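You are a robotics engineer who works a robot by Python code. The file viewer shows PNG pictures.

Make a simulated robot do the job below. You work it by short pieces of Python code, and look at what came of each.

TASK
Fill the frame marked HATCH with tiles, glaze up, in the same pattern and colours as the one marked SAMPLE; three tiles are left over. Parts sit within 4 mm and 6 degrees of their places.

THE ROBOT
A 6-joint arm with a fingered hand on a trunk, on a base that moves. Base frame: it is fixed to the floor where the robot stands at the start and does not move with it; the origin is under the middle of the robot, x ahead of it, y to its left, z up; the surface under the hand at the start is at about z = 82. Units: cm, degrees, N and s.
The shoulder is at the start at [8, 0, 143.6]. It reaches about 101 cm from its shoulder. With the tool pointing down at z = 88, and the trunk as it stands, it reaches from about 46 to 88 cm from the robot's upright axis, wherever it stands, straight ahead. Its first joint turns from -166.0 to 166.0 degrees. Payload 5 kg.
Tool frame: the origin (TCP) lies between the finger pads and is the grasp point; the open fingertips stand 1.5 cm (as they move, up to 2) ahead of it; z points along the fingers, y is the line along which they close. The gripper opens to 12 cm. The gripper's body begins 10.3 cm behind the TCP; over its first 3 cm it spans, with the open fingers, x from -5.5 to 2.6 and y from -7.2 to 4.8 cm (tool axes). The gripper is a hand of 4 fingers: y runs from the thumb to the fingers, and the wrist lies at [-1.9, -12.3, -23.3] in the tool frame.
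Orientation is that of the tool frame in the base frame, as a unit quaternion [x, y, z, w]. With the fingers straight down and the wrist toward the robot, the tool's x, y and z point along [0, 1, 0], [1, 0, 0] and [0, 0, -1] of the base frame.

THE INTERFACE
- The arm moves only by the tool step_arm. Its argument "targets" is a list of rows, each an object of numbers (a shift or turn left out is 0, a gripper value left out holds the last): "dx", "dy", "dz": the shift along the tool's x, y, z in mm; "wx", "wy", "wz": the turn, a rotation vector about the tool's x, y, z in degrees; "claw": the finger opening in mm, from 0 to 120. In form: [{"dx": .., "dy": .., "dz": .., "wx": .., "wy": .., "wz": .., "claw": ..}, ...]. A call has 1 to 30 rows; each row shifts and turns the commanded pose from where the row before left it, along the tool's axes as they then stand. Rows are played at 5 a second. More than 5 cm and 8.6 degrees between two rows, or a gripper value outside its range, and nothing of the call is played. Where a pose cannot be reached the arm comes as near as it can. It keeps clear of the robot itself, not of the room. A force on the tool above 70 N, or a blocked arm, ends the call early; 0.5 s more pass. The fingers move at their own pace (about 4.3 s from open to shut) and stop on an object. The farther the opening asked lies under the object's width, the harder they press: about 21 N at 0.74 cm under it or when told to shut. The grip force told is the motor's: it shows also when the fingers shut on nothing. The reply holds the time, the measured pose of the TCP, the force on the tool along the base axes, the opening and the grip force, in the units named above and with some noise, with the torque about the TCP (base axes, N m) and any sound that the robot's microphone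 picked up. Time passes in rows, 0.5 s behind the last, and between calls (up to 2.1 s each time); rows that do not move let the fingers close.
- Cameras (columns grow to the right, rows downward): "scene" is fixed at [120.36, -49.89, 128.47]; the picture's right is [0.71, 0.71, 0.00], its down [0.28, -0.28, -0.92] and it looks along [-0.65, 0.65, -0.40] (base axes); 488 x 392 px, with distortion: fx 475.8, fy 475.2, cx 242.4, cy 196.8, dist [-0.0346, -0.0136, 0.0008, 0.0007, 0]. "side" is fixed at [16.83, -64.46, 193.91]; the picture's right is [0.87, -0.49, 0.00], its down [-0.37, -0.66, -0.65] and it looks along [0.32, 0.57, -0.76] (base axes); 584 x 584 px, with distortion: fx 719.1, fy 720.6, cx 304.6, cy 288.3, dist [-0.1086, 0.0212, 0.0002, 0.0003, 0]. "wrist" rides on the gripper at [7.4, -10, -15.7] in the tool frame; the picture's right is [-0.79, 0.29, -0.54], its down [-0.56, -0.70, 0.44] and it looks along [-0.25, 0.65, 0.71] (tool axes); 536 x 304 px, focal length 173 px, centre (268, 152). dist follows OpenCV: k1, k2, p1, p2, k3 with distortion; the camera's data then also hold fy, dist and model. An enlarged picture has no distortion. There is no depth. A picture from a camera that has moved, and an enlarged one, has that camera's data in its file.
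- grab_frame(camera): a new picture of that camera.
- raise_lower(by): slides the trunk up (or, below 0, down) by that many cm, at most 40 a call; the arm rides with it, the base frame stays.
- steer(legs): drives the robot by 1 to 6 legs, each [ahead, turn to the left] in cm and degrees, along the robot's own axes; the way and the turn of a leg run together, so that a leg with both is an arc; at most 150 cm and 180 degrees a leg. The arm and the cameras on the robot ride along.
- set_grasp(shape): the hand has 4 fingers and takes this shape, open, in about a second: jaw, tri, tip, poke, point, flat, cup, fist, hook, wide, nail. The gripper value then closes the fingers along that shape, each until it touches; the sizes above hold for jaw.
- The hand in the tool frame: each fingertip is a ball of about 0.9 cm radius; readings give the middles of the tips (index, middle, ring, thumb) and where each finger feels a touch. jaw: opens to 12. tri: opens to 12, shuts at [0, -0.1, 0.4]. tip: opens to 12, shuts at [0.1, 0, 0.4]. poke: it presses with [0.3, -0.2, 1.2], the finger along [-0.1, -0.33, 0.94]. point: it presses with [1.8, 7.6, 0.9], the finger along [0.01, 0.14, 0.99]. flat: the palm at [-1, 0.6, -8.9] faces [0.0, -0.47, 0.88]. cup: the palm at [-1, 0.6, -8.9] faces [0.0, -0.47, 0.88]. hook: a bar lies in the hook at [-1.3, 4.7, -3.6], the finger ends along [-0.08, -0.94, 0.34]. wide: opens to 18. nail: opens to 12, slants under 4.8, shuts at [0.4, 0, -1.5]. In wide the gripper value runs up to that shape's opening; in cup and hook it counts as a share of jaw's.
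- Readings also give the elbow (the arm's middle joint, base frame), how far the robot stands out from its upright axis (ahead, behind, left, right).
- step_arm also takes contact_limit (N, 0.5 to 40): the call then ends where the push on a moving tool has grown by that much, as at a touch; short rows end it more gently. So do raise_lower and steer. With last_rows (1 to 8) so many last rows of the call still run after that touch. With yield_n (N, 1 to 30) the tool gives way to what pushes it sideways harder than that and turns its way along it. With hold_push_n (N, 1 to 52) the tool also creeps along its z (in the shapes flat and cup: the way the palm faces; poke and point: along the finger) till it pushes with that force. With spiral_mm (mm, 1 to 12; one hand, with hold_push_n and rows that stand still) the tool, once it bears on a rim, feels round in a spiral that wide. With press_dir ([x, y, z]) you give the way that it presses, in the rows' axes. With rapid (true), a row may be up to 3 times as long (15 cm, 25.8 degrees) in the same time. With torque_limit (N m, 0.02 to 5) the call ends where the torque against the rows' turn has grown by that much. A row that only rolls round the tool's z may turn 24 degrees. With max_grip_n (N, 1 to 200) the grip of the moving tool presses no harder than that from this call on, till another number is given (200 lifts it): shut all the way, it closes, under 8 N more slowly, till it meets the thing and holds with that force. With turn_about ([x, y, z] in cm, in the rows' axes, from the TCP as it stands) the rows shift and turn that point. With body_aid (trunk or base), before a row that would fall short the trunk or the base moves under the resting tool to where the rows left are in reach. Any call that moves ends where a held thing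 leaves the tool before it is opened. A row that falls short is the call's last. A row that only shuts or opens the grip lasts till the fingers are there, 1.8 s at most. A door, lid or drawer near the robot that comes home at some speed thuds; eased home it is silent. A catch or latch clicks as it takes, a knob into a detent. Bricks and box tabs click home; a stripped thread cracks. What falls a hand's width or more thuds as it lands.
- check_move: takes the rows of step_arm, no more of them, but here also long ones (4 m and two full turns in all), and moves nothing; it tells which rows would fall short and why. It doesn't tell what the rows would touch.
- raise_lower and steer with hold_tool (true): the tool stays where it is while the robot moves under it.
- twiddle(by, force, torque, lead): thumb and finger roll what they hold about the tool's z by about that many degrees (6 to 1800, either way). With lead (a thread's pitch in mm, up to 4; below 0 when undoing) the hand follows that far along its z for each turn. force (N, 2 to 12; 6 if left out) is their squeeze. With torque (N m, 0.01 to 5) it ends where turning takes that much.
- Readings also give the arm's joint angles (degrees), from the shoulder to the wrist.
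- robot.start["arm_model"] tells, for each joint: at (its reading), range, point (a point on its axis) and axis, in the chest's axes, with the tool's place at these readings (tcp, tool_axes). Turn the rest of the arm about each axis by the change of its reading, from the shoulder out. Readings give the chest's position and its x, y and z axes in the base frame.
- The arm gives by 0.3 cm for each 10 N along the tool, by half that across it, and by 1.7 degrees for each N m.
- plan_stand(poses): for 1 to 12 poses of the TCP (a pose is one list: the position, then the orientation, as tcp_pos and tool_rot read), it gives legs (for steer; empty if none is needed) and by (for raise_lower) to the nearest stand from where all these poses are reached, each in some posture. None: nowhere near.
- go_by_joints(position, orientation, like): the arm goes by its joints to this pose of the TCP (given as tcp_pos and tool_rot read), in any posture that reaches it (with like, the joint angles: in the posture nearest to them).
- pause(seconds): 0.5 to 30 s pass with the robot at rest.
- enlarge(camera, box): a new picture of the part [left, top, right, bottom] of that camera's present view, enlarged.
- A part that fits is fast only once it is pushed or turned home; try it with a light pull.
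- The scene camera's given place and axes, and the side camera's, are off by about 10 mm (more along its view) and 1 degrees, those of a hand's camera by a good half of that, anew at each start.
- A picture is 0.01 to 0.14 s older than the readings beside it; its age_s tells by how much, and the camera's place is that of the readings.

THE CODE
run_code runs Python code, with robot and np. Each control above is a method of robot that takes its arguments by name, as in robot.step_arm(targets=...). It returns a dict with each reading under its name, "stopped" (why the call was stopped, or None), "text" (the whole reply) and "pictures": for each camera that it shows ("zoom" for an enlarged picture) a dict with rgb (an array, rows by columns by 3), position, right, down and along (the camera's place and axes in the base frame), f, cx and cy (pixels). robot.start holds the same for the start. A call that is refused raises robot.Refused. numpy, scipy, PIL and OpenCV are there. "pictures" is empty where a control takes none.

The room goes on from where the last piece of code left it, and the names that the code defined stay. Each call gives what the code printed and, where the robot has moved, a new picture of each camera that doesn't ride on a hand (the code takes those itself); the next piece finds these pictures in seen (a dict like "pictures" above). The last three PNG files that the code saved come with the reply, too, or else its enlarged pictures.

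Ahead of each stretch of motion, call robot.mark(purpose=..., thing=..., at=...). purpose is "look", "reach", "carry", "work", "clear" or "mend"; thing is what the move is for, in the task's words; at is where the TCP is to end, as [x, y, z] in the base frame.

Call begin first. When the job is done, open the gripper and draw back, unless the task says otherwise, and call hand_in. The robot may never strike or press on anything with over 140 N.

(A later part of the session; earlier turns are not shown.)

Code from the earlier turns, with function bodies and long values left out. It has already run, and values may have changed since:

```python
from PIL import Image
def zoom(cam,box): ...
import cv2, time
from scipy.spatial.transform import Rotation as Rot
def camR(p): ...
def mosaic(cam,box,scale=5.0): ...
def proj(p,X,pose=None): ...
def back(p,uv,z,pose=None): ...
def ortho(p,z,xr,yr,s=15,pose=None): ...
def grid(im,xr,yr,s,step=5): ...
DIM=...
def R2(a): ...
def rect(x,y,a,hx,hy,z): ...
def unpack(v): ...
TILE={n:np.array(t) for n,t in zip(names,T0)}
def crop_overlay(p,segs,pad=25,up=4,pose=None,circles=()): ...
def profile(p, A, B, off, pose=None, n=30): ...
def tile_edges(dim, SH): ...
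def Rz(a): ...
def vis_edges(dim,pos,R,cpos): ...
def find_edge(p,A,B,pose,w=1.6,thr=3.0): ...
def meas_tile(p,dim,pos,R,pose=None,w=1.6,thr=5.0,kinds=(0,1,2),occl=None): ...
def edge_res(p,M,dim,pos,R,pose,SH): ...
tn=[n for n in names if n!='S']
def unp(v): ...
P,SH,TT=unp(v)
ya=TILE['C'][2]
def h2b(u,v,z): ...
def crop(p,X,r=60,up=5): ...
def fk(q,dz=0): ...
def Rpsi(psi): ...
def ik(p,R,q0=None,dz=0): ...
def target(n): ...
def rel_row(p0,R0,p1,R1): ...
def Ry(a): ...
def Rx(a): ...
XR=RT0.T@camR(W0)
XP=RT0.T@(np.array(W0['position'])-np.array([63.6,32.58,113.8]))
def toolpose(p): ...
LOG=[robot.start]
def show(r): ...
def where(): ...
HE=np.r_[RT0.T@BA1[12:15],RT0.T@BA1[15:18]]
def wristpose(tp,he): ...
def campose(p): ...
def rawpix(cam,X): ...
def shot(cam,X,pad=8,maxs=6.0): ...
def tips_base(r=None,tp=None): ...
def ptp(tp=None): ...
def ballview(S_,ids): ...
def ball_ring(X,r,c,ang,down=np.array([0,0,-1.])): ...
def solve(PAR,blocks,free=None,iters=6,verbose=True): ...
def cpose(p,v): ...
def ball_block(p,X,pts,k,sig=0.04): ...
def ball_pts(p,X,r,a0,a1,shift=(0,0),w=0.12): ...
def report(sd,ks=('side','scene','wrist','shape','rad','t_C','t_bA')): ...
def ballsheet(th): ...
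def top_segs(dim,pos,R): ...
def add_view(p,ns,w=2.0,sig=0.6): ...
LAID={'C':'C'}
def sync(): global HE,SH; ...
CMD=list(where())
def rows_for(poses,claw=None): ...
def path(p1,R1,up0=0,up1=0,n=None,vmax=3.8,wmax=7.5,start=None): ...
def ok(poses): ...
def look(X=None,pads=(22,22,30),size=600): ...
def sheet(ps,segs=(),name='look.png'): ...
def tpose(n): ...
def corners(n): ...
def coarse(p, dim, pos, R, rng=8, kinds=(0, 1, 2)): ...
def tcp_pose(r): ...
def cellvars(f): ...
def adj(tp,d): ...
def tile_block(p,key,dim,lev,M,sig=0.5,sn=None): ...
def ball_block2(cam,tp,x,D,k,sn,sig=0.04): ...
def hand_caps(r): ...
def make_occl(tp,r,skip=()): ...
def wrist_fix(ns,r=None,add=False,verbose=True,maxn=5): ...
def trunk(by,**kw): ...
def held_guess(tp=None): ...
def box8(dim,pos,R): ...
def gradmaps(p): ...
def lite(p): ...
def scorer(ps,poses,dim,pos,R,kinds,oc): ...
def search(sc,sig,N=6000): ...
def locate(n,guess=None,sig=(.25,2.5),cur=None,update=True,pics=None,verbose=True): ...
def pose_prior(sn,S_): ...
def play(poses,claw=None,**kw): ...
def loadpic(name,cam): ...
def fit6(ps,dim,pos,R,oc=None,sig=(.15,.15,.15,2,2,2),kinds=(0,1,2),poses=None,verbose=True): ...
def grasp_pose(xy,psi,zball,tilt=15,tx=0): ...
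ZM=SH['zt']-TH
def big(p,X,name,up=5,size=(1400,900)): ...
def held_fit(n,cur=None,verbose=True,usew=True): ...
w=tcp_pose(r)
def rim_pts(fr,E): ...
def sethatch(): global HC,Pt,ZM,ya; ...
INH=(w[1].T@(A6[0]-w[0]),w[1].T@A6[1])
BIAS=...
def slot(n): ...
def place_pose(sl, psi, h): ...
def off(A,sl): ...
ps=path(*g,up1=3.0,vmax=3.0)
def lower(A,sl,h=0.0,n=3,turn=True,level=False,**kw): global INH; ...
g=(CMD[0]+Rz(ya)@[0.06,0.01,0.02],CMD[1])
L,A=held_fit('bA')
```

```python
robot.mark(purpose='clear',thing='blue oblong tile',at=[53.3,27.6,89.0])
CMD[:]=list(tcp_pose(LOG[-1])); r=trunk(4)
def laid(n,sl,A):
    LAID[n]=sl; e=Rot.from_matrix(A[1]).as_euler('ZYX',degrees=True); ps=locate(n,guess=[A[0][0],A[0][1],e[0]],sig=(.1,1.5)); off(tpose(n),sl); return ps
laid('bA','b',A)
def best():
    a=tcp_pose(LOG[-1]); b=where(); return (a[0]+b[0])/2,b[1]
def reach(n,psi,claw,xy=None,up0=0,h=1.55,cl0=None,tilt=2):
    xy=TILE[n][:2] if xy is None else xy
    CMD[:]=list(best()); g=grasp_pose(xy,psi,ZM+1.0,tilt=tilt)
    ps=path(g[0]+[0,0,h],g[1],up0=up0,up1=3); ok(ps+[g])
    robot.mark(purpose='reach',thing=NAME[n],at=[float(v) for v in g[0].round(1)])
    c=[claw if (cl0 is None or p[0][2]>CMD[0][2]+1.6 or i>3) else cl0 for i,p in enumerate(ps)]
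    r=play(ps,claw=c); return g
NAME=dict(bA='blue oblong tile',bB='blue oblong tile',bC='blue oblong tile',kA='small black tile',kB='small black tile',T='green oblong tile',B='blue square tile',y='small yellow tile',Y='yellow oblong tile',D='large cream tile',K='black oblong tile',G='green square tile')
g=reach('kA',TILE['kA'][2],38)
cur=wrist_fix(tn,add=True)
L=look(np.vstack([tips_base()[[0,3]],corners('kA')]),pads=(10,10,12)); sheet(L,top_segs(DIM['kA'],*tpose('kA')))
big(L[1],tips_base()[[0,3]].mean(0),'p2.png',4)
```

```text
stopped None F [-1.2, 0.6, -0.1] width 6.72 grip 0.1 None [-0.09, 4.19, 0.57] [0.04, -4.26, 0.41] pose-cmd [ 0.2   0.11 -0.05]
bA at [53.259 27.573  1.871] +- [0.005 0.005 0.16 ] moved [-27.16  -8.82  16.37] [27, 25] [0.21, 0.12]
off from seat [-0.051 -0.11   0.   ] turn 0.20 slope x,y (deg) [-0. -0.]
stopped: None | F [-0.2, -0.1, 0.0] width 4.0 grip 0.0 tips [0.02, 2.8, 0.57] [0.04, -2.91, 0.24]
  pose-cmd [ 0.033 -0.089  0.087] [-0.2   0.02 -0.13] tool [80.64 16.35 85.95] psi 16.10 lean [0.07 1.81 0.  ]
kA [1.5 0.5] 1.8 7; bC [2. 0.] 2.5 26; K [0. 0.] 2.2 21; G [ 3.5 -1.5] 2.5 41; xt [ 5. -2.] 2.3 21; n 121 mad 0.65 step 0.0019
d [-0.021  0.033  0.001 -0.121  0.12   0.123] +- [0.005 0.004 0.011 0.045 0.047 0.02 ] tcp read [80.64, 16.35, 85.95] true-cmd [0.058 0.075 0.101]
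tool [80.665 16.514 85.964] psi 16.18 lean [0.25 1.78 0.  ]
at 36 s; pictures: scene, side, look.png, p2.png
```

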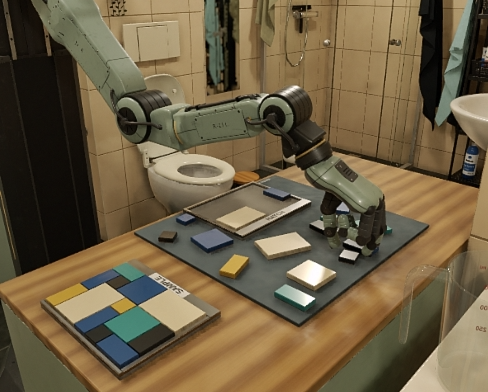

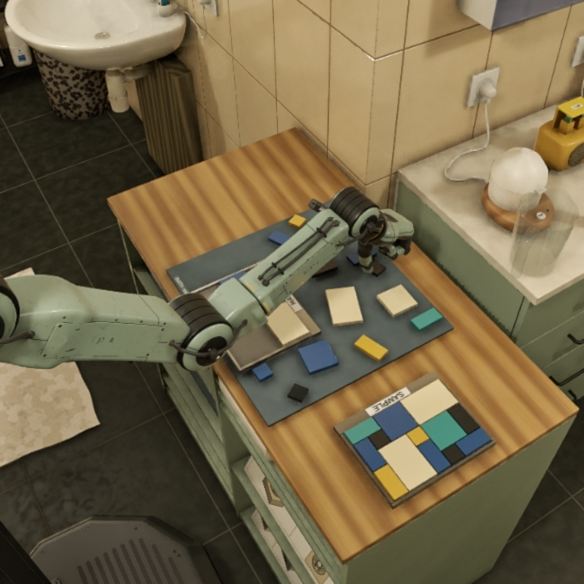

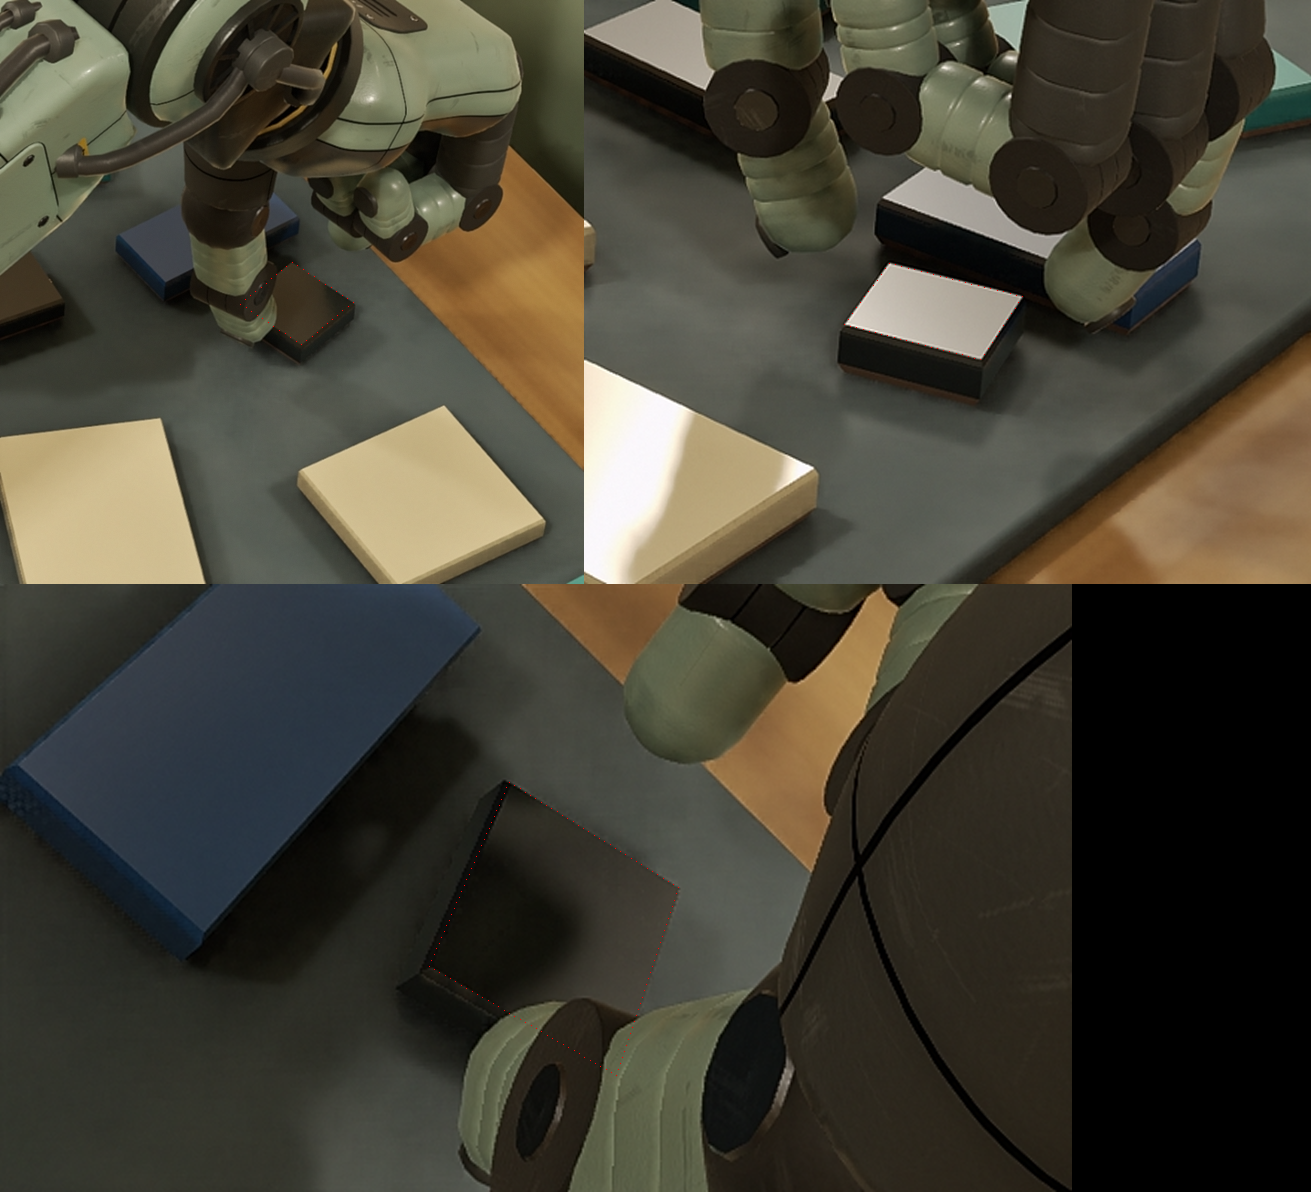

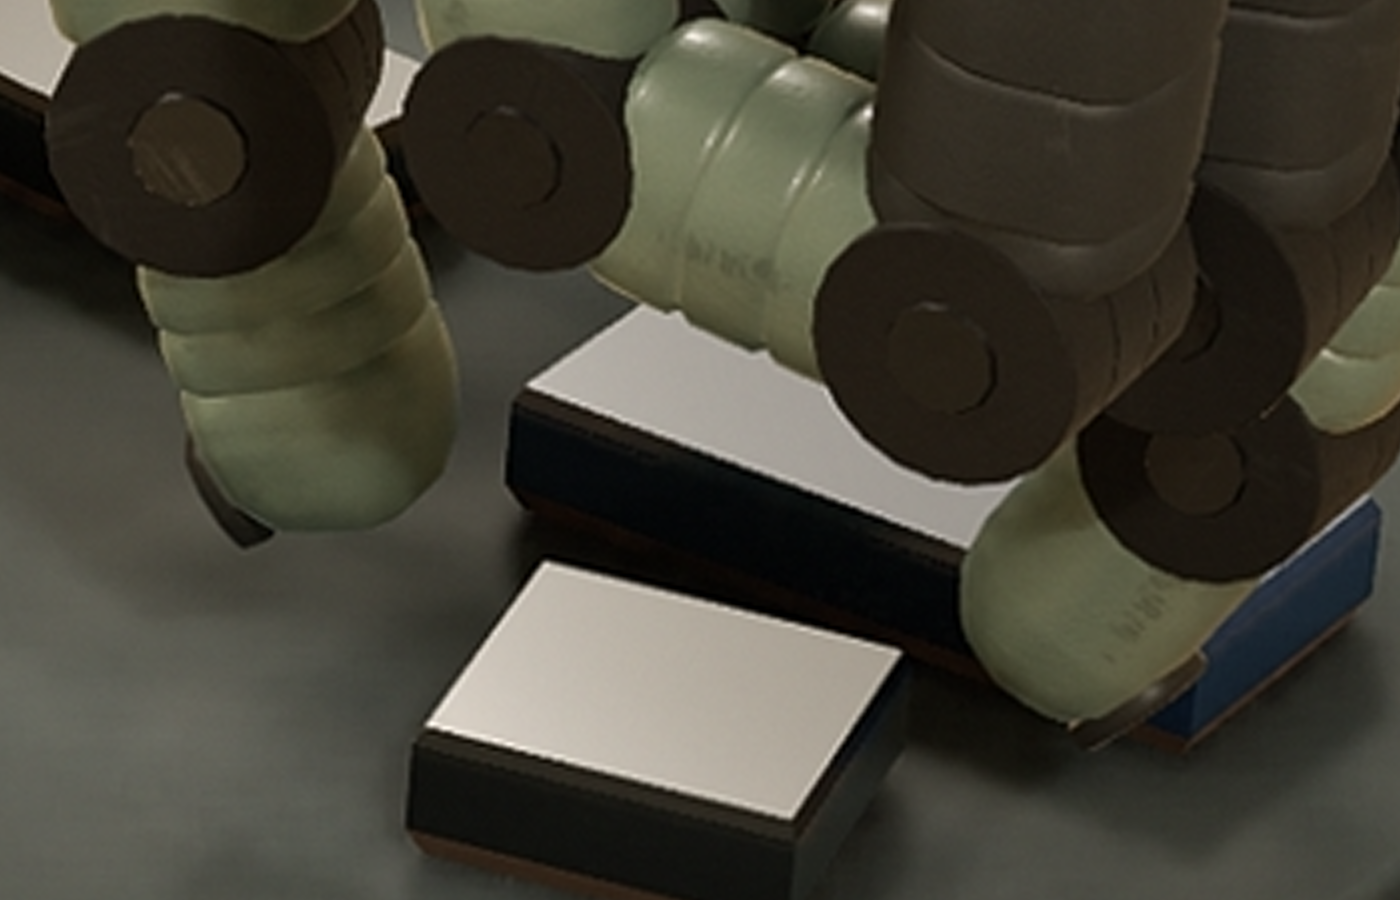

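```python
p=L[1]; uv0=proj(p,tips_base()[[0,3]].mean(0))
def on_plane(p,uv,x,cur):
    c,R=campose(p); d=R@np.array([(uv[0]-p['cx'])/p['f'],(uv[1]-p['cy'])/p['f'],1]); c=cur[1].T@(c-cur[0]); d=cur[1].T@d; return c+d*(x-c[0])/d[0]
for nm,q,x in[('thumb nail',(247,548),-.3),('thumb nail far',(274,534),.3),('index nail',(1090,748),-.3),('thumb ball',(335,410),0),('index ball',(1075,605),0)]:
    print(nm,on_plane(p,uv0+(np.array(q)-[700,495])/4,x,cur).round(2))
```

```text
thumb nail [-0.3  -3.35  1.65]
thumb nail far [ 0.3  -3.34  1.85]
index nail [-0.3   3.05  1.51]
thumb ball [ 0.   -2.84  0.46]
index ball [0.   2.76 0.54]
at 36 s; pictures: none, as the robot has not moved
```

```python
def descend(n,psi,cur,xy=None,tx=0,zb=1.02):
    xy=TILE[n][:2] if xy is None else xy
    CMD[:]=list(cur); g=grasp_pose(xy,psi,ZM+zb,tilt=2,tx=tx); dz=cur[0][2]-g[0][2]
    return play([(g[0]+[0,0,dz*(1-f)],g[1]) for f in(.25,.7,1)],contact_limit=4)
def pinch(n,c0,c1,push=3):
    global INH
    r=play([tuple(CMD)]*5,claw=[c0,c0,c1,c1,c1],hold_push_n=push)
    w=best(); CMD[:]=list(w); pos,R=tpose(n); INH=(w[1].T@(pos-w[0]),w[1].T@R)
    L,A=held_fit(n,w); INH=(w[1].T@(A[0]-w[0]),w[1].T@A[1]); print('in hand',INH[0].round(2),'shift',(A[0]-pos).round(2)); return L,A
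def find_edge(p,A,B,pose,w=1.6,thr=3.0):
    off=np.arange(-w-1,w+1.01,0.25)
    pr,mid,nn=profile(p,A,B,off,pose,n=20)
    h,wd=p['rgb'].shape[:2]
    if not(12<mid[0]<wd-12 and 12<mid[1]<h-12) or pr.max(-1).min()<30: return None
    g=(pr[:,4:]-pr[:,:-4]); gm=np.linalg.norm(g.mean(0),axis=-1); o=off[2:-2]
    i=gm.argmax()
    if i==0 or i==len(gm)-1 or gm[i]<thr: return None
    u=g.mean(0)[i]/gm[i]; al=g[:,i]@u
    if np.percentile(al,15)<0.3*gm[i]: return None
    d=o[i]+0.25*0.5*(gm[i-1]-gm[i+1])/(gm[i-1]-2*gm[i]+gm[i+1])
    return mid+d*nn,nn,gm[i],d
r=descend('kA',TILE['kA'][2],cur,tx=-0.7)
L,A=pinch('kA',38,16); big(L[1],A[0],'p2.png',4); big(L[2],A[0],'p3.png',2.5,(1000,760))
```

```text
stopped: None | F [0.5, 0.4, 0.6] width 4.0 grip 0.1 tips [0.02, 2.8, 0.57] [0.04, -2.91, 0.24]
   touch : [None, None, None, [0.55, -3.29, 1.49]]
  pose-cmd [-0.072  0.063  0.076] [ 0.38 -0.19  0.17] tool [80.53 16.5  84.41] psi 16.40 lean [-0.99  2.31 -0.02]
stopped: None | F [-0.9, -0.6, 4.3] width 2.57 grip 20.9 tips [0.12, 1.98, 0.34] [0.04, -2.14, 0.22]
   mean force : [-0.94, -0.45, 2.84]
   touch : [[0.09, 1.44, 0.59], None, None, [0.0, -1.48, 0.62]]
  pose-cmd [-0.092  0.063  0.076] [ 0.38 -0.19  0.17] tool [80.51 16.5  84.41] psi 16.40 lean [-0.99  2.31 -0.02]
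tile [80.596 16.452 83.901] yaw,pitch,roll [16.91 -0.75  0.38] +- [0.01 0.01 0.01 0.31 0.49 0.64] [8, 14] [0.51, 0.16]
in hand [-0.02 -0.02  0.52] shift [ 0.07  0.02 -0.01]
at 40 s; pictures: scene, side, p2.png, p3.png
```

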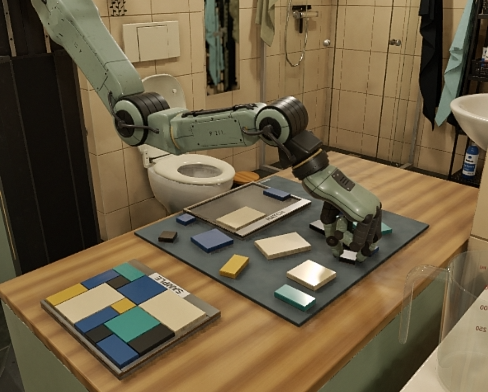

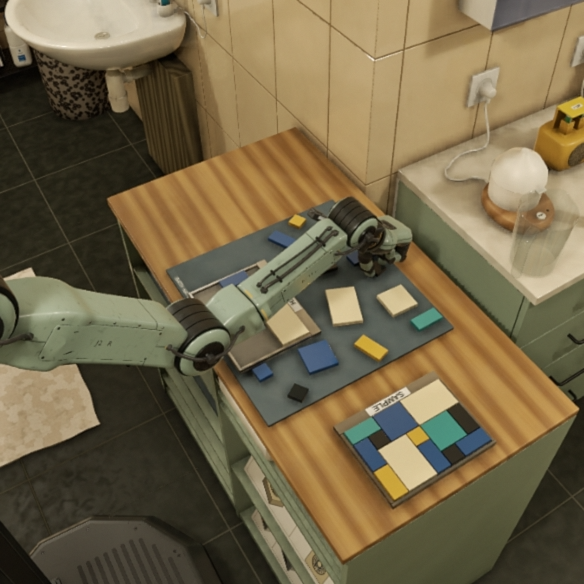

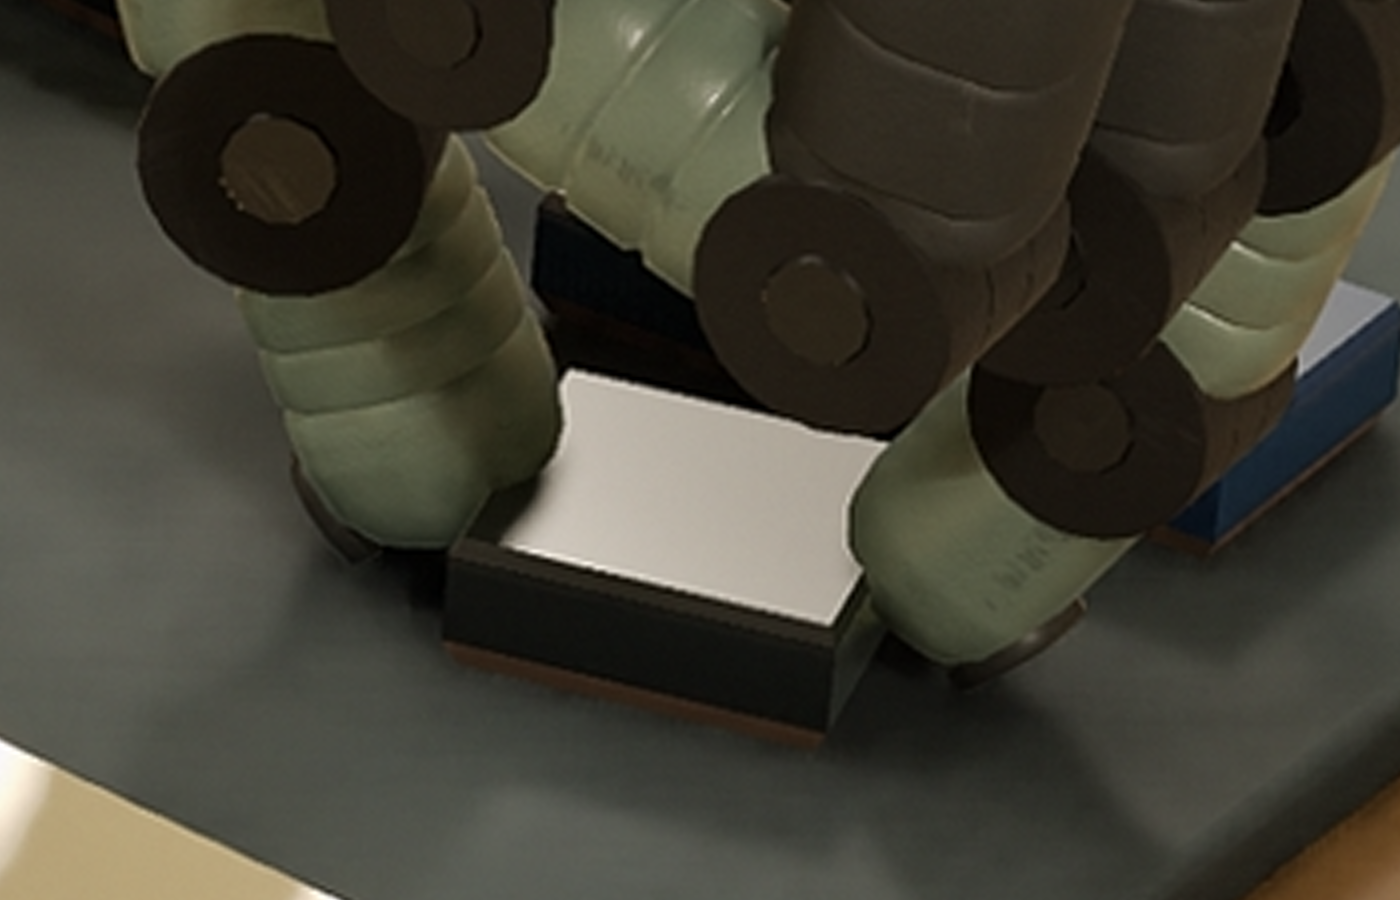

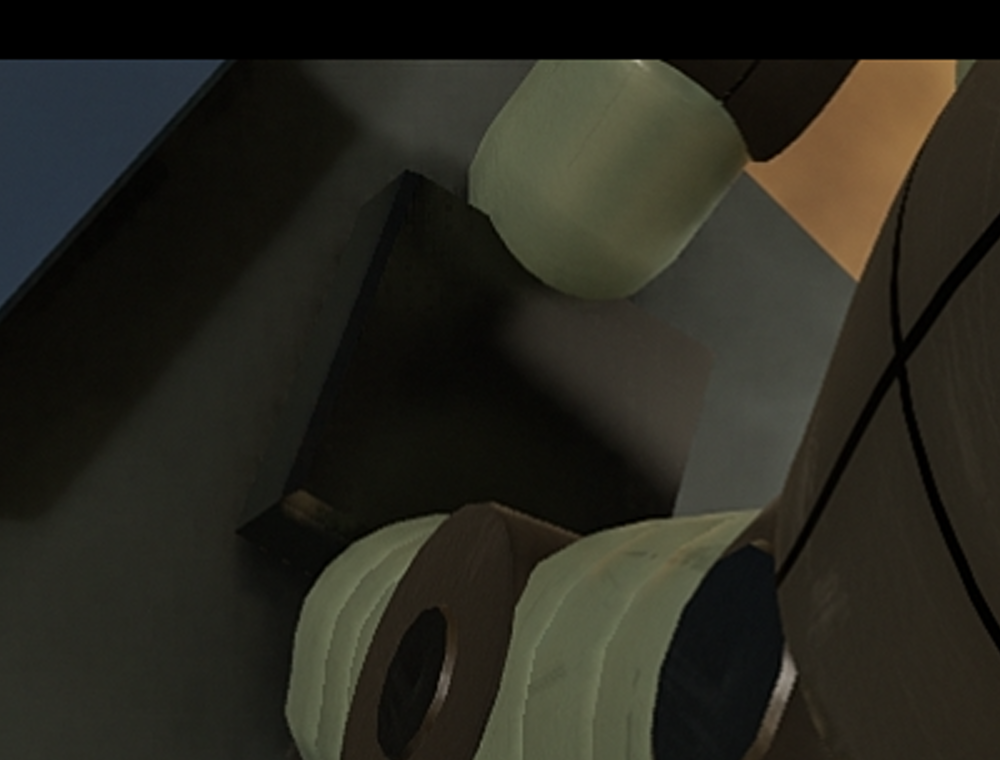

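```python
robot.mark(purpose='carry',thing=NAME['kA'],at=[float(v) for v in (slot('k')+[0,0,.5]).round(1)])
r=play([(CMD[0]+[0,0,h],CMD[1]) for h in(0.15,0.4,0.8)])
w=best(); L,A=held_fit('kA',w); print('in hand',w[1].T@(A[0]-w[0])); big(L[1],A[0],'p2.png',4)
```

```text
stopped: None | F [-0.3, -0.5, -0.6] width 2.52 grip 21.1 tips [0.17, 2.03, 0.45] [0.04, -2.14, 0.22]
   touch : [[0.14, 1.48, 0.64], None, None, [-0.08, -1.47, 0.59]]
  pose-cmd [ 0.017  0.134 -0.174] [ 0.03  0.07 -0.08] tool [80.62 16.59 85.05] psi 16.40 lean [-0.99  2.31 -0.02]
tile [80.663 16.568 84.459] yaw,pitch,roll [17.42 -0.98  0.42] +- [0.02 0.02 0.01 0.4  0.66 0.91] [8, 11] [0.24, 0.13]
in hand [0.009 0.052 0.579]
at 41 s; pictures: scene, side, p2.png
```

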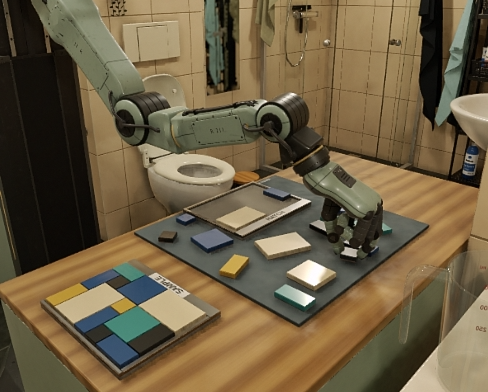

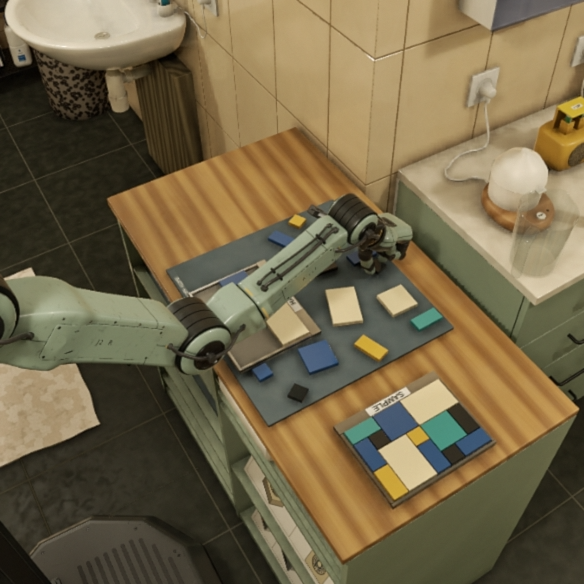

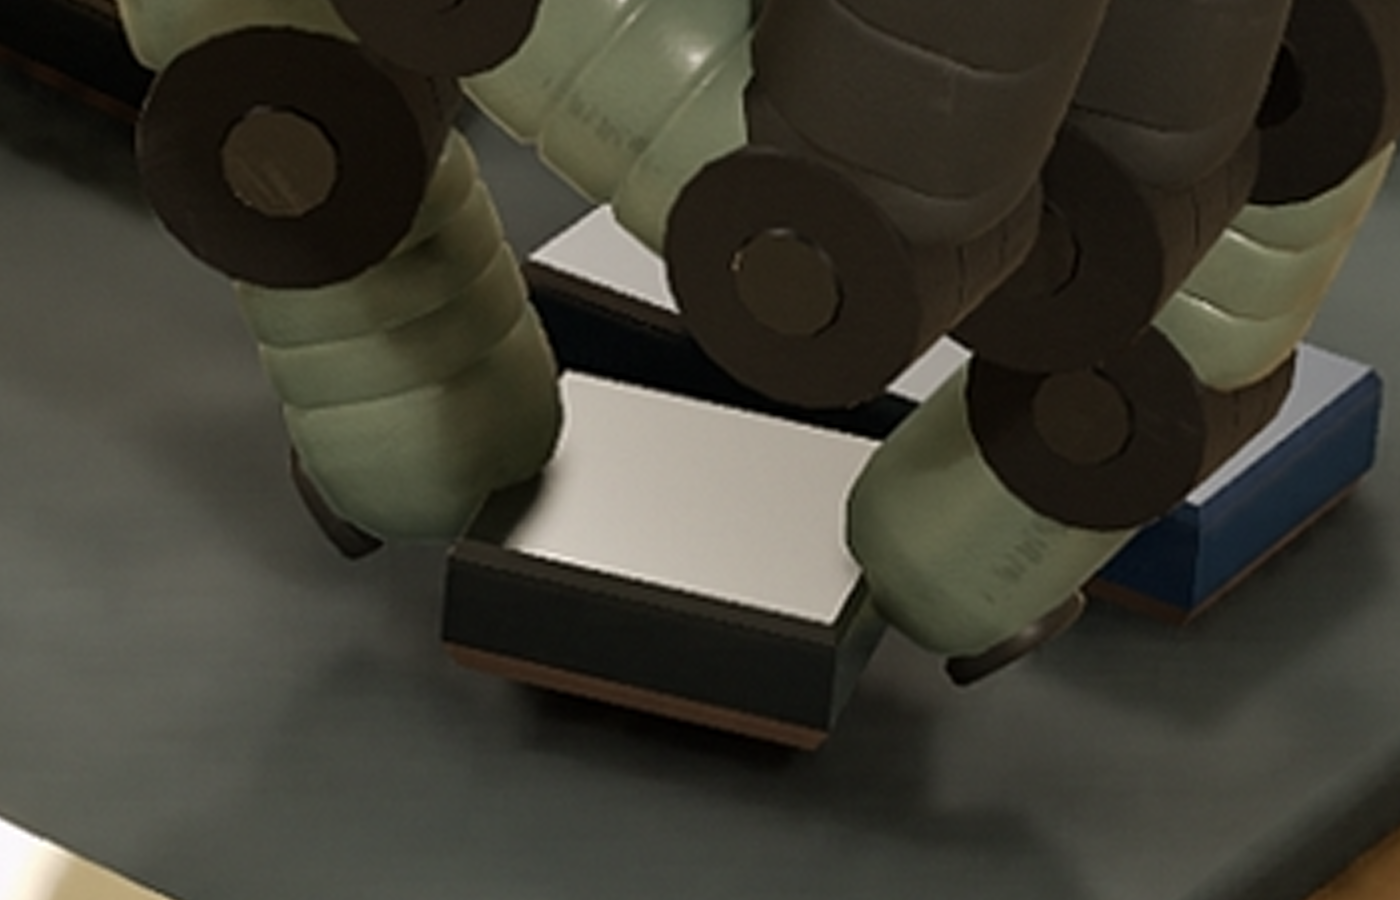

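```python
def meas_tile(p,dim,pos,R,pose=None,w=1.6,thr=3.5,kinds=(0,1,2),occl=None,seg=0.7):
    pose=pose or campose(p); E=tile_edges(dim,SH); out=[]
    for idx in vis_edges(dim,pos,R,pose[0]):
        i,k,A,B,n=E[idx]
        if k not in kinds: continue
        L=np.linalg.norm(B-A); m=max(2,int(round(L/seg)))
        ts=np.linspace(0.12/L,1-0.12/L,m+1)
        for t0,t1 in zip(ts[:-1],ts[1:]):
            a,b=pos+R@(A+(B-A)*t0),pos+R@(A+(B-A)*t1)
            if occl is not None and (occl(a,pose[0]) or occl(b,pose[0])): continue
            e=find_edge(p,a,b,pose,w,thr)
            if e is not None: out.append((idx,(t0+t1)/2,*e[0],*e[1],e[2],e[3]))
    return np.array(out).reshape(-1,8)
def held_fit(n,cur=None,guess=None,kinds=(0,1,2),sig=(.15,.15,.15,1.5,1.5,1.5),cams_=(0,1)):
    g=guess or held_guess(best() if cur is None else cur); dim=DIM[n]; X=box8(dim,*g)
    ps=[shot(c,X,pad=5) for c in('side','scene','wrist')]
    pos,R=fit6([ps[i] for i in cams_],dim,*g,verbose=False,kinds=kinds,sig=sig)
    pw=ps[2]; sh,q=coarse(pw,dim,pos,R,rng=14,kinds=kinds); tp=toolpose(pw)
    Q={'v':np.zeros(6),'d':np.zeros(6)}
    for it in range(3):
        a,b=adj((pos,R),Q['v']); bl=[]; cnt=[]
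        for p in [ps[i] for i in cams_]:
            M=meas_tile(p,dim,a,b,w=1.2,kinds=kinds,seg=.5); cnt.append(len(M))
            if len(M): bl.append((['v'],(lambda v,p=p,M=M:edge_res(p,M,dim,*adj((pos,R),v),campose(p),SH)/.5),True))
        M=meas_tile(dict(pw,cx=pw['cx']+sh[0],cy=pw['cy']+sh[1]),dim,a,b,w=2.0,kinds=kinds,seg=.5) if it==0 else meas_tile(pw,dim,a,b,pose=wristpose(adj(tp,Q['d']),HE),w=1.4,kinds=kinds,seg=.5)
        cnt.append(len(M))
        if len(M): bl.append((['v','d'],(lambda v,d,M=M:edge_res(pw,M,dim,*adj((pos,R),v),wristpose(adj(tp,d),HE),SH)/.7),True))
        sd=solve(Q,bl+[(['v'],lambda v:v/np.array([.3,.3,.3,3,3,3]),False),(['d'],lambda v:v/np.array([.12]*3+[.1]*3),False)],iters=3,verbose=False)
    A=adj((pos,R),Q['v']); global CUR; CUR=adj(tp,Q['d'])
    c,Rc=CUR[0]+CUR[1]@XP,CUR[1]@XR; pw.update(position=c,right=Rc[:,0],down=Rc[:,1],along=Rc[:,2])
    print('tile',A[0].round(3),Rot.from_matrix(A[1]).as_euler('ZYX',degrees=True).round(2),'+-',sd['v'].round(2),cnt,[round(float(np.median(abs(b[1](*[Q[k] for k in b[0]])))),2) for b in bl],'d',Q['d'][:3].round(2),'in hand',(CUR[1].T@(A[0]-CUR[0])).round(2))
    return ps,A
def carry(n,sl,psi,h=1.35,shift=(0,0),up0=4,up1=3.5,vmax=3.0,cams_=(0,1)):
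    CMD[:]=list(best()); g=place_pose(sl,psi,h); g=(g[0]+Rz(ya)@np.r_[shift,0],g[1])
    ps=path(*g,up0=up0,up1=up1,vmax=vmax,wmax=6.5); ok(ps+[place_pose(sl,psi,0)])
    print(len(ps),'rows; z',[round(float(p[0][2]),1) for p in ps])
    r=play(ps)
    L,A=held_fit(n,cams_=cams_); off(A,sl); sheet(L,top_segs(DIM[n],*A)); return L,A
L,A=held_fit('kA'); INH=(CUR[1].T@(A[0]-CUR[0]),CUR[1].T@A[1])
L,A=carry('kA','k',0,shift=(0,-.15),up0=4.5,up1=2.5)
```

```text
tile [80.653 16.557 84.464] [18.41 -0.34  0.35] +- [0.01 0.01 0.01 0.17 0.21 0.19] [21, 29, 18] [0.5, 0.3, 0.15] d [ 0.01  0.16 -0.02] in hand [-0.09  0.01  0.54]
14 rows; z [85.4, 86.2, 87.0, 87.6, 88.0, 88.2, 88.3, 88.3, 88.2, 88.0, 87.7, 87.2, 86.7, 86.4]
stopped: None | F [-0.4, -0.1, -0.5] width 2.47 grip 21.0 tips [0.17, 2.03, 0.45] [0.04, -2.14, 0.22]
   touch : [[0.1, 1.52, 0.67], None, None, [0.05, -1.38, 0.6]]
  pose-cmd [-0.123  0.006 -0.077] [ 0.09 -0.03 -0.03] tool [54.77 24.66 86.34] psi -0.33 lean [-0.56  2.03 -0.01]
tile [54.901 24.672 85.827] [ 0.45 -0.08  0.14] +- [0.01 0.01 0.01 0.2  0.22 0.2 ] [27, 28, 22] [0.21, 0.22, 0.09] d [-0.07  0.02  0.05] in hand [-0.05  0.    0.54]
off from seat [-0.005 -0.062  1.303] turn -1.22 slope x,y (deg) [0.08 0.14]
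at 44 s; pictures: scene, side, look.png
```

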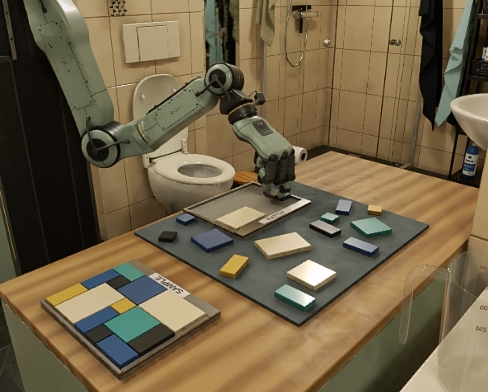

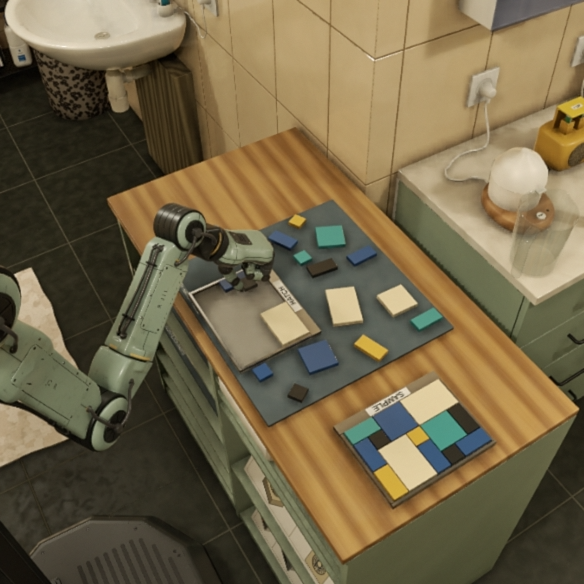

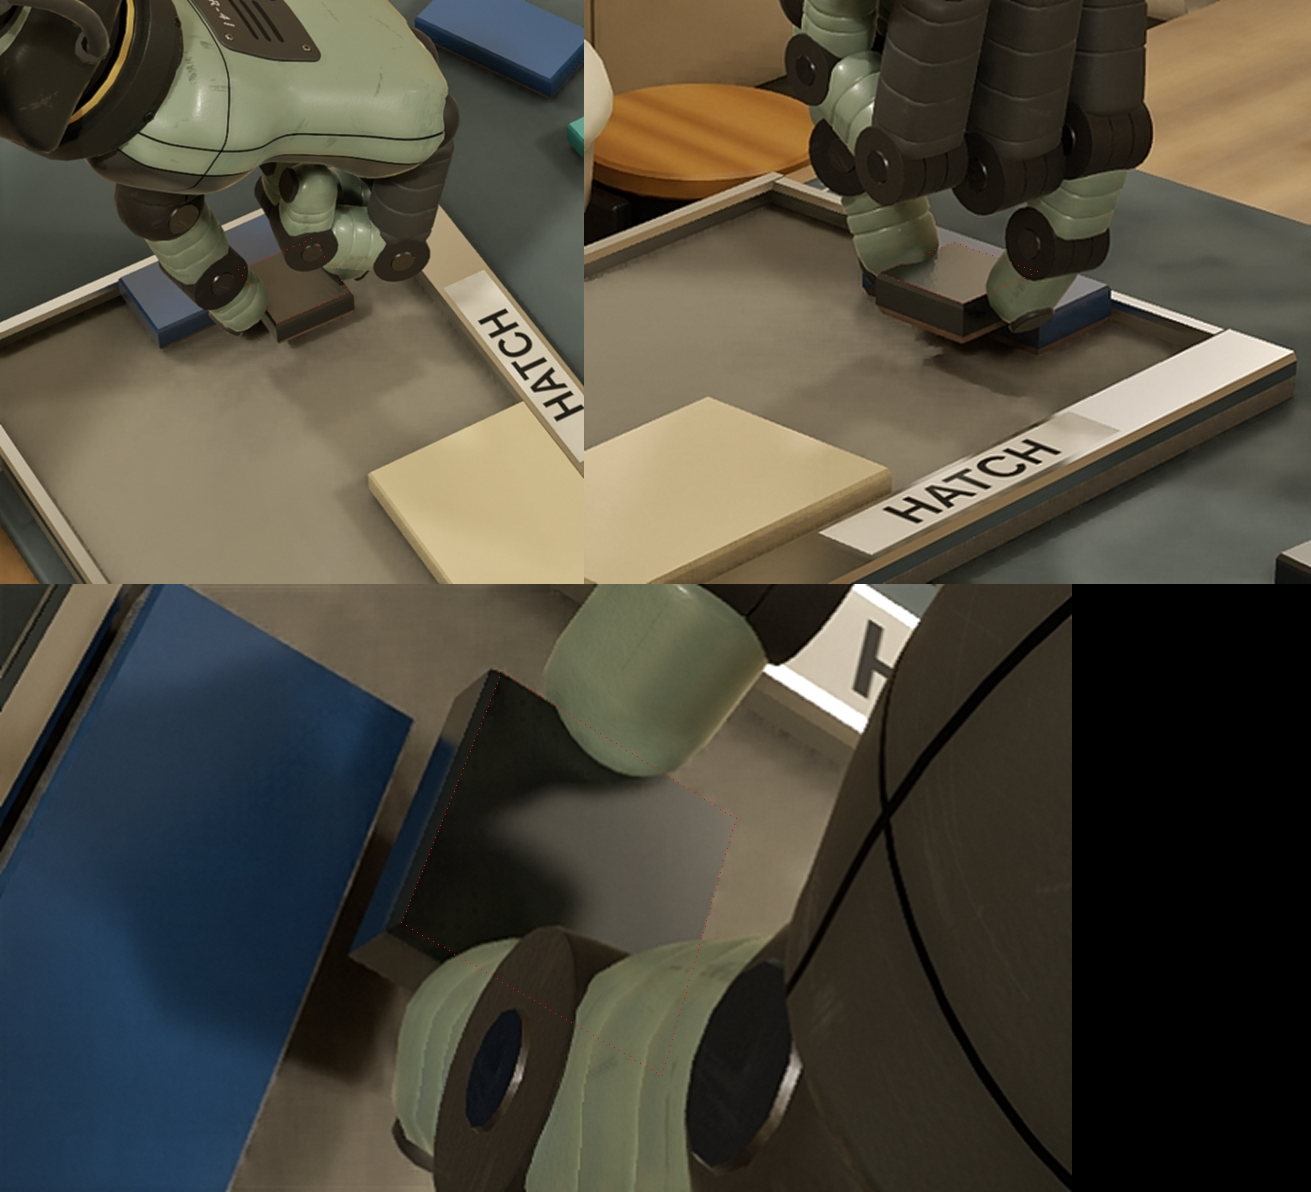

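```python
def lower(A,sl,way,level=False,**kw):
    # way: list of (dx,dy,h) of the tile from its seat
    d,a=off(A,sl); w=CUR; CMD[:]=list(w)
    global INH
    INH=(w[1].T@(A[0]-w[0]),w[1].T@A[1])
    dR=Rz(-a) if abs(a)>0.2 else np.eye(3)
    if level: dR=dR@Rot.from_rotvec(np.cross(A[1][:,2],[0,0,1])).as_matrix()
    R=dR@w[1]; p=slot(sl)-R@INH[0]
    return play([(p+Rz(ya)@np.array(x,float),R) for x in way],**kw)
r=lower(A,'k',[(0,-.1,1.0),(0,-.1,.45),(0,0.02,.12),(0,.08,.06),(0,.08,-.01)],contact_limit=5)
L,A=held_fit('kA'); off(A,'k'); sheet(L,top_segs(DIM['kA'],*A))
```

```text
off from seat [-0.005 -0.062  1.303] turn -1.22 slope x,y (deg) [0.08 0.14]
stopped: None | F [0.0, -0.5, -0.9] width 2.47 grip 21.4 tips [0.17, 2.03, 0.45] [0.09, -2.04, 0.32]
   touch : [[0.12, 1.48, 0.75], None, None, [0.01, -1.44, 0.51]]
  pose-cmd [-0.031 -0.134 -0.064] [ 0.11  0.2  -0.16] tool [54.86 24.71 84.99] psi 0.80 lean [-0.34  2.1  -0.01]
tile [54.973 24.764 84.523] [1.7  0.21 1.26] +- [0.01 0.01 0.01 0.23 0.26 0.26] [28, 27, 8] [0.26, 0.28, 0.27] d [ 0.17 -0.06  0.1 ] in hand [-0.02 -0.11  0.61]
off from seat [ 0.069  0.028 -0.001] turn 0.03 slope x,y (deg) [-0.25  1.25]
at 45 s; pictures: scene, side, look.png
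```

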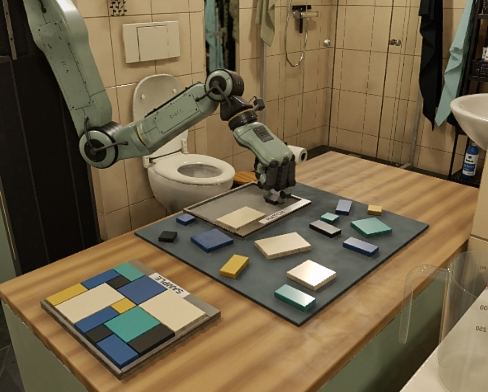

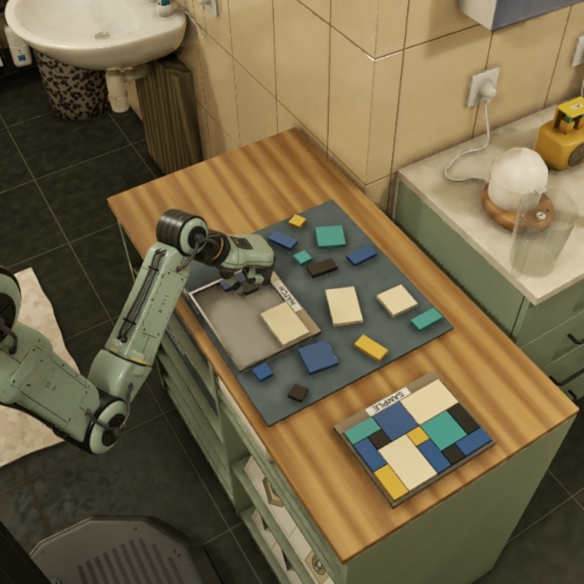

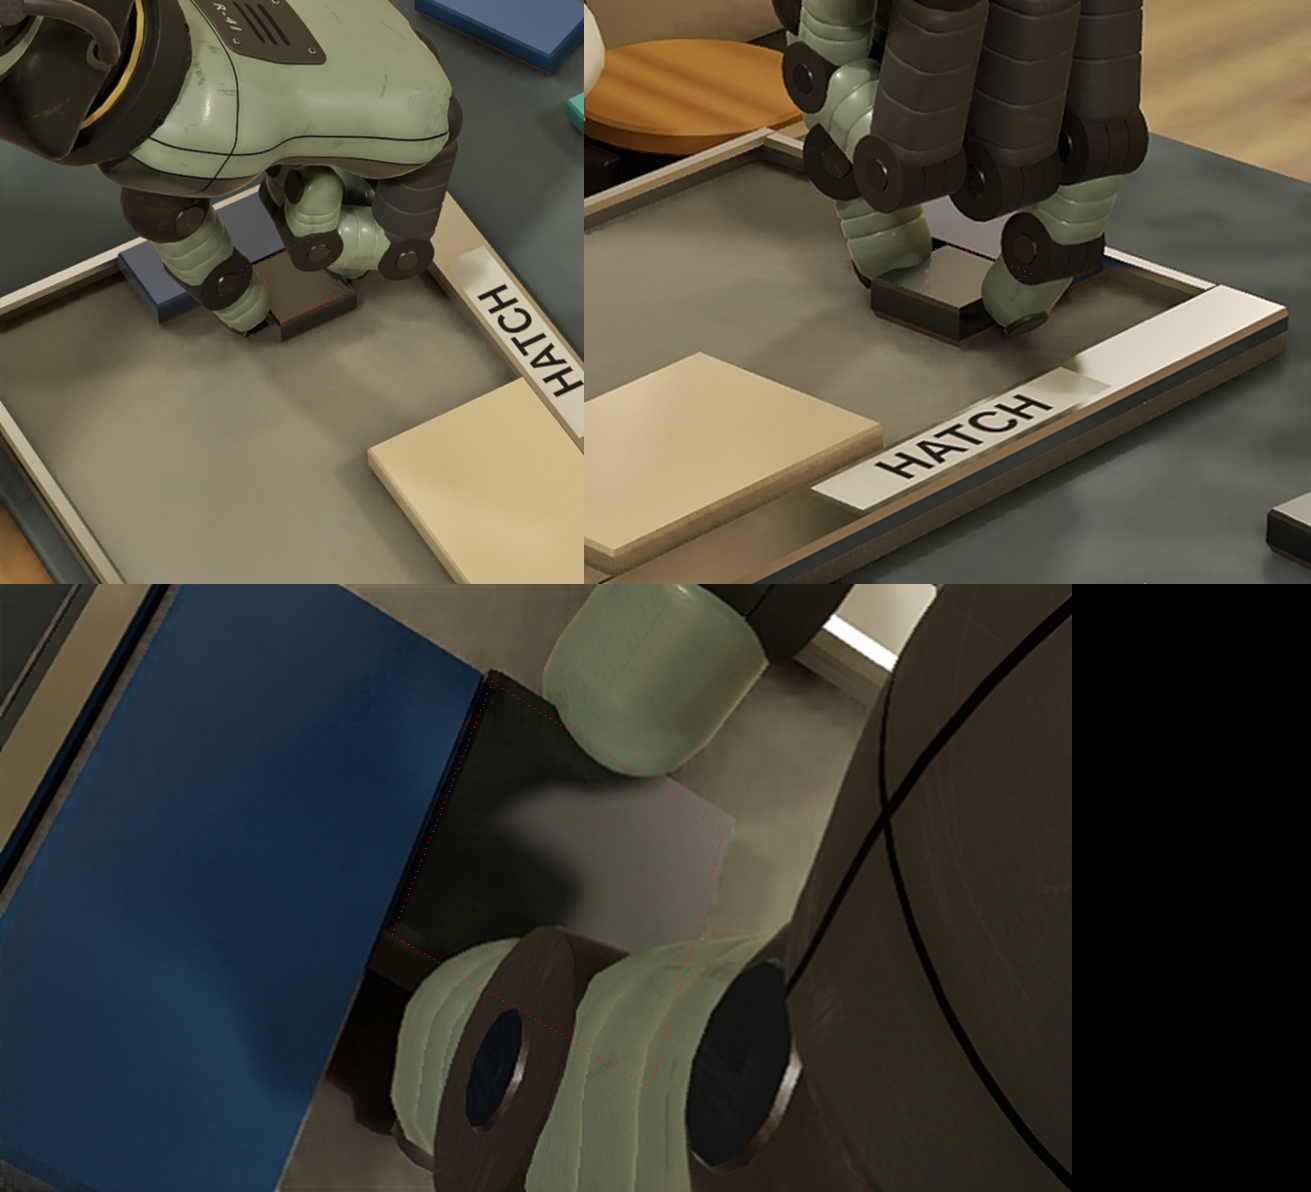

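```python
def release(d,c):
    g=(CMD[0]+Rz(ya)@np.array(d,float),CMD[1])
    return play([g,g,g,g],claw=[None,None,c,c]) if np.any(d) else play([g,g],claw=c)
r=release((-.06,.04,-.03),36)
L,A=held_fit('kA',guess=A); off(A,'k')
robot.mark(purpose='clear',thing=NAME['kA'],at=[float(v) for v in (CMD[0]+[0,0,4]).round(1)])
r=trunk(4); ps=laid('kA','k',A); locate('bA',sig=(.1,1)); off(tpose('bA'),'b')
def hatchview(z=None,segs=True):
    X=np.array([h2b(a,b,0) for a in(-8,8) for b in(-11,11)]); ps=[shot(c,X,pad=2) for c in('side','scene')]
    ims=[cv2.resize(p['rgb'],None,fx=s,fy=s,interpolation=cv2.INTER_CUBIC) for p,s in zip(ps,(2,1168/488))]
    Image.fromarray(np.vstack([ims[0][100:1070],ims[1][200:760]])).save('hatch.png')
hatchview()
```

```text
stopped: None | F [-0.3, 0.5, -0.3] width 3.74 grip 0.1 tips [0.06, 2.7, 0.46] [-0.07, -2.8, 0.32]
   mean force : [0.04, -0.21, 0.07]
  pose-cmd [ 0.07  -0.092 -0.054] [ 0.11  0.2  -0.16] tool [54.9  24.79 84.97] psi 0.80 lean [-0.34  2.1  -0.01]
tile [54.9   24.826 84.522] [ 0.72 -0.01  1.25] +- [0.   0.01 0.01 0.18 0.18 0.18] [37, 36, 25] [0.46, 0.34, 0.32] d [ 0.05 -0.   -0.1 ] in hand [-0.03 -0.04  0.45]
off from seat [-0.002  0.092 -0.002] turn -0.95 slope x,y (deg) [-0.    1.25]
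stopped None F [0.0, 0.5, -0.1] width 3.74 grip 0.1 None [0.01, 2.75, 0.55] [-0.07, -2.8, 0.32] pose-cmd [ 0.04 -0.16 -0.11]
kA at [54.895 24.806  0.544] +- [0.005 0.006 0.305] moved [-25.63   8.37 -15.69] [24, 17] [0.63, 0.37]
off from seat [-0.007  0.072  0.   ] turn -1.13 slope x,y (deg) [-0. -0.]
bA at [53.256 27.674  1.747] +- [0.005 0.005 0.15 ] moved [-0.    0.1  -0.12] [23, 31] [0.26, 0.17]
off from seat [-0.051 -0.009  0.   ] turn 0.08 slope x,y (deg) [-0. -0.]
at 48 s; pictures: scene, side, hatch.png
```

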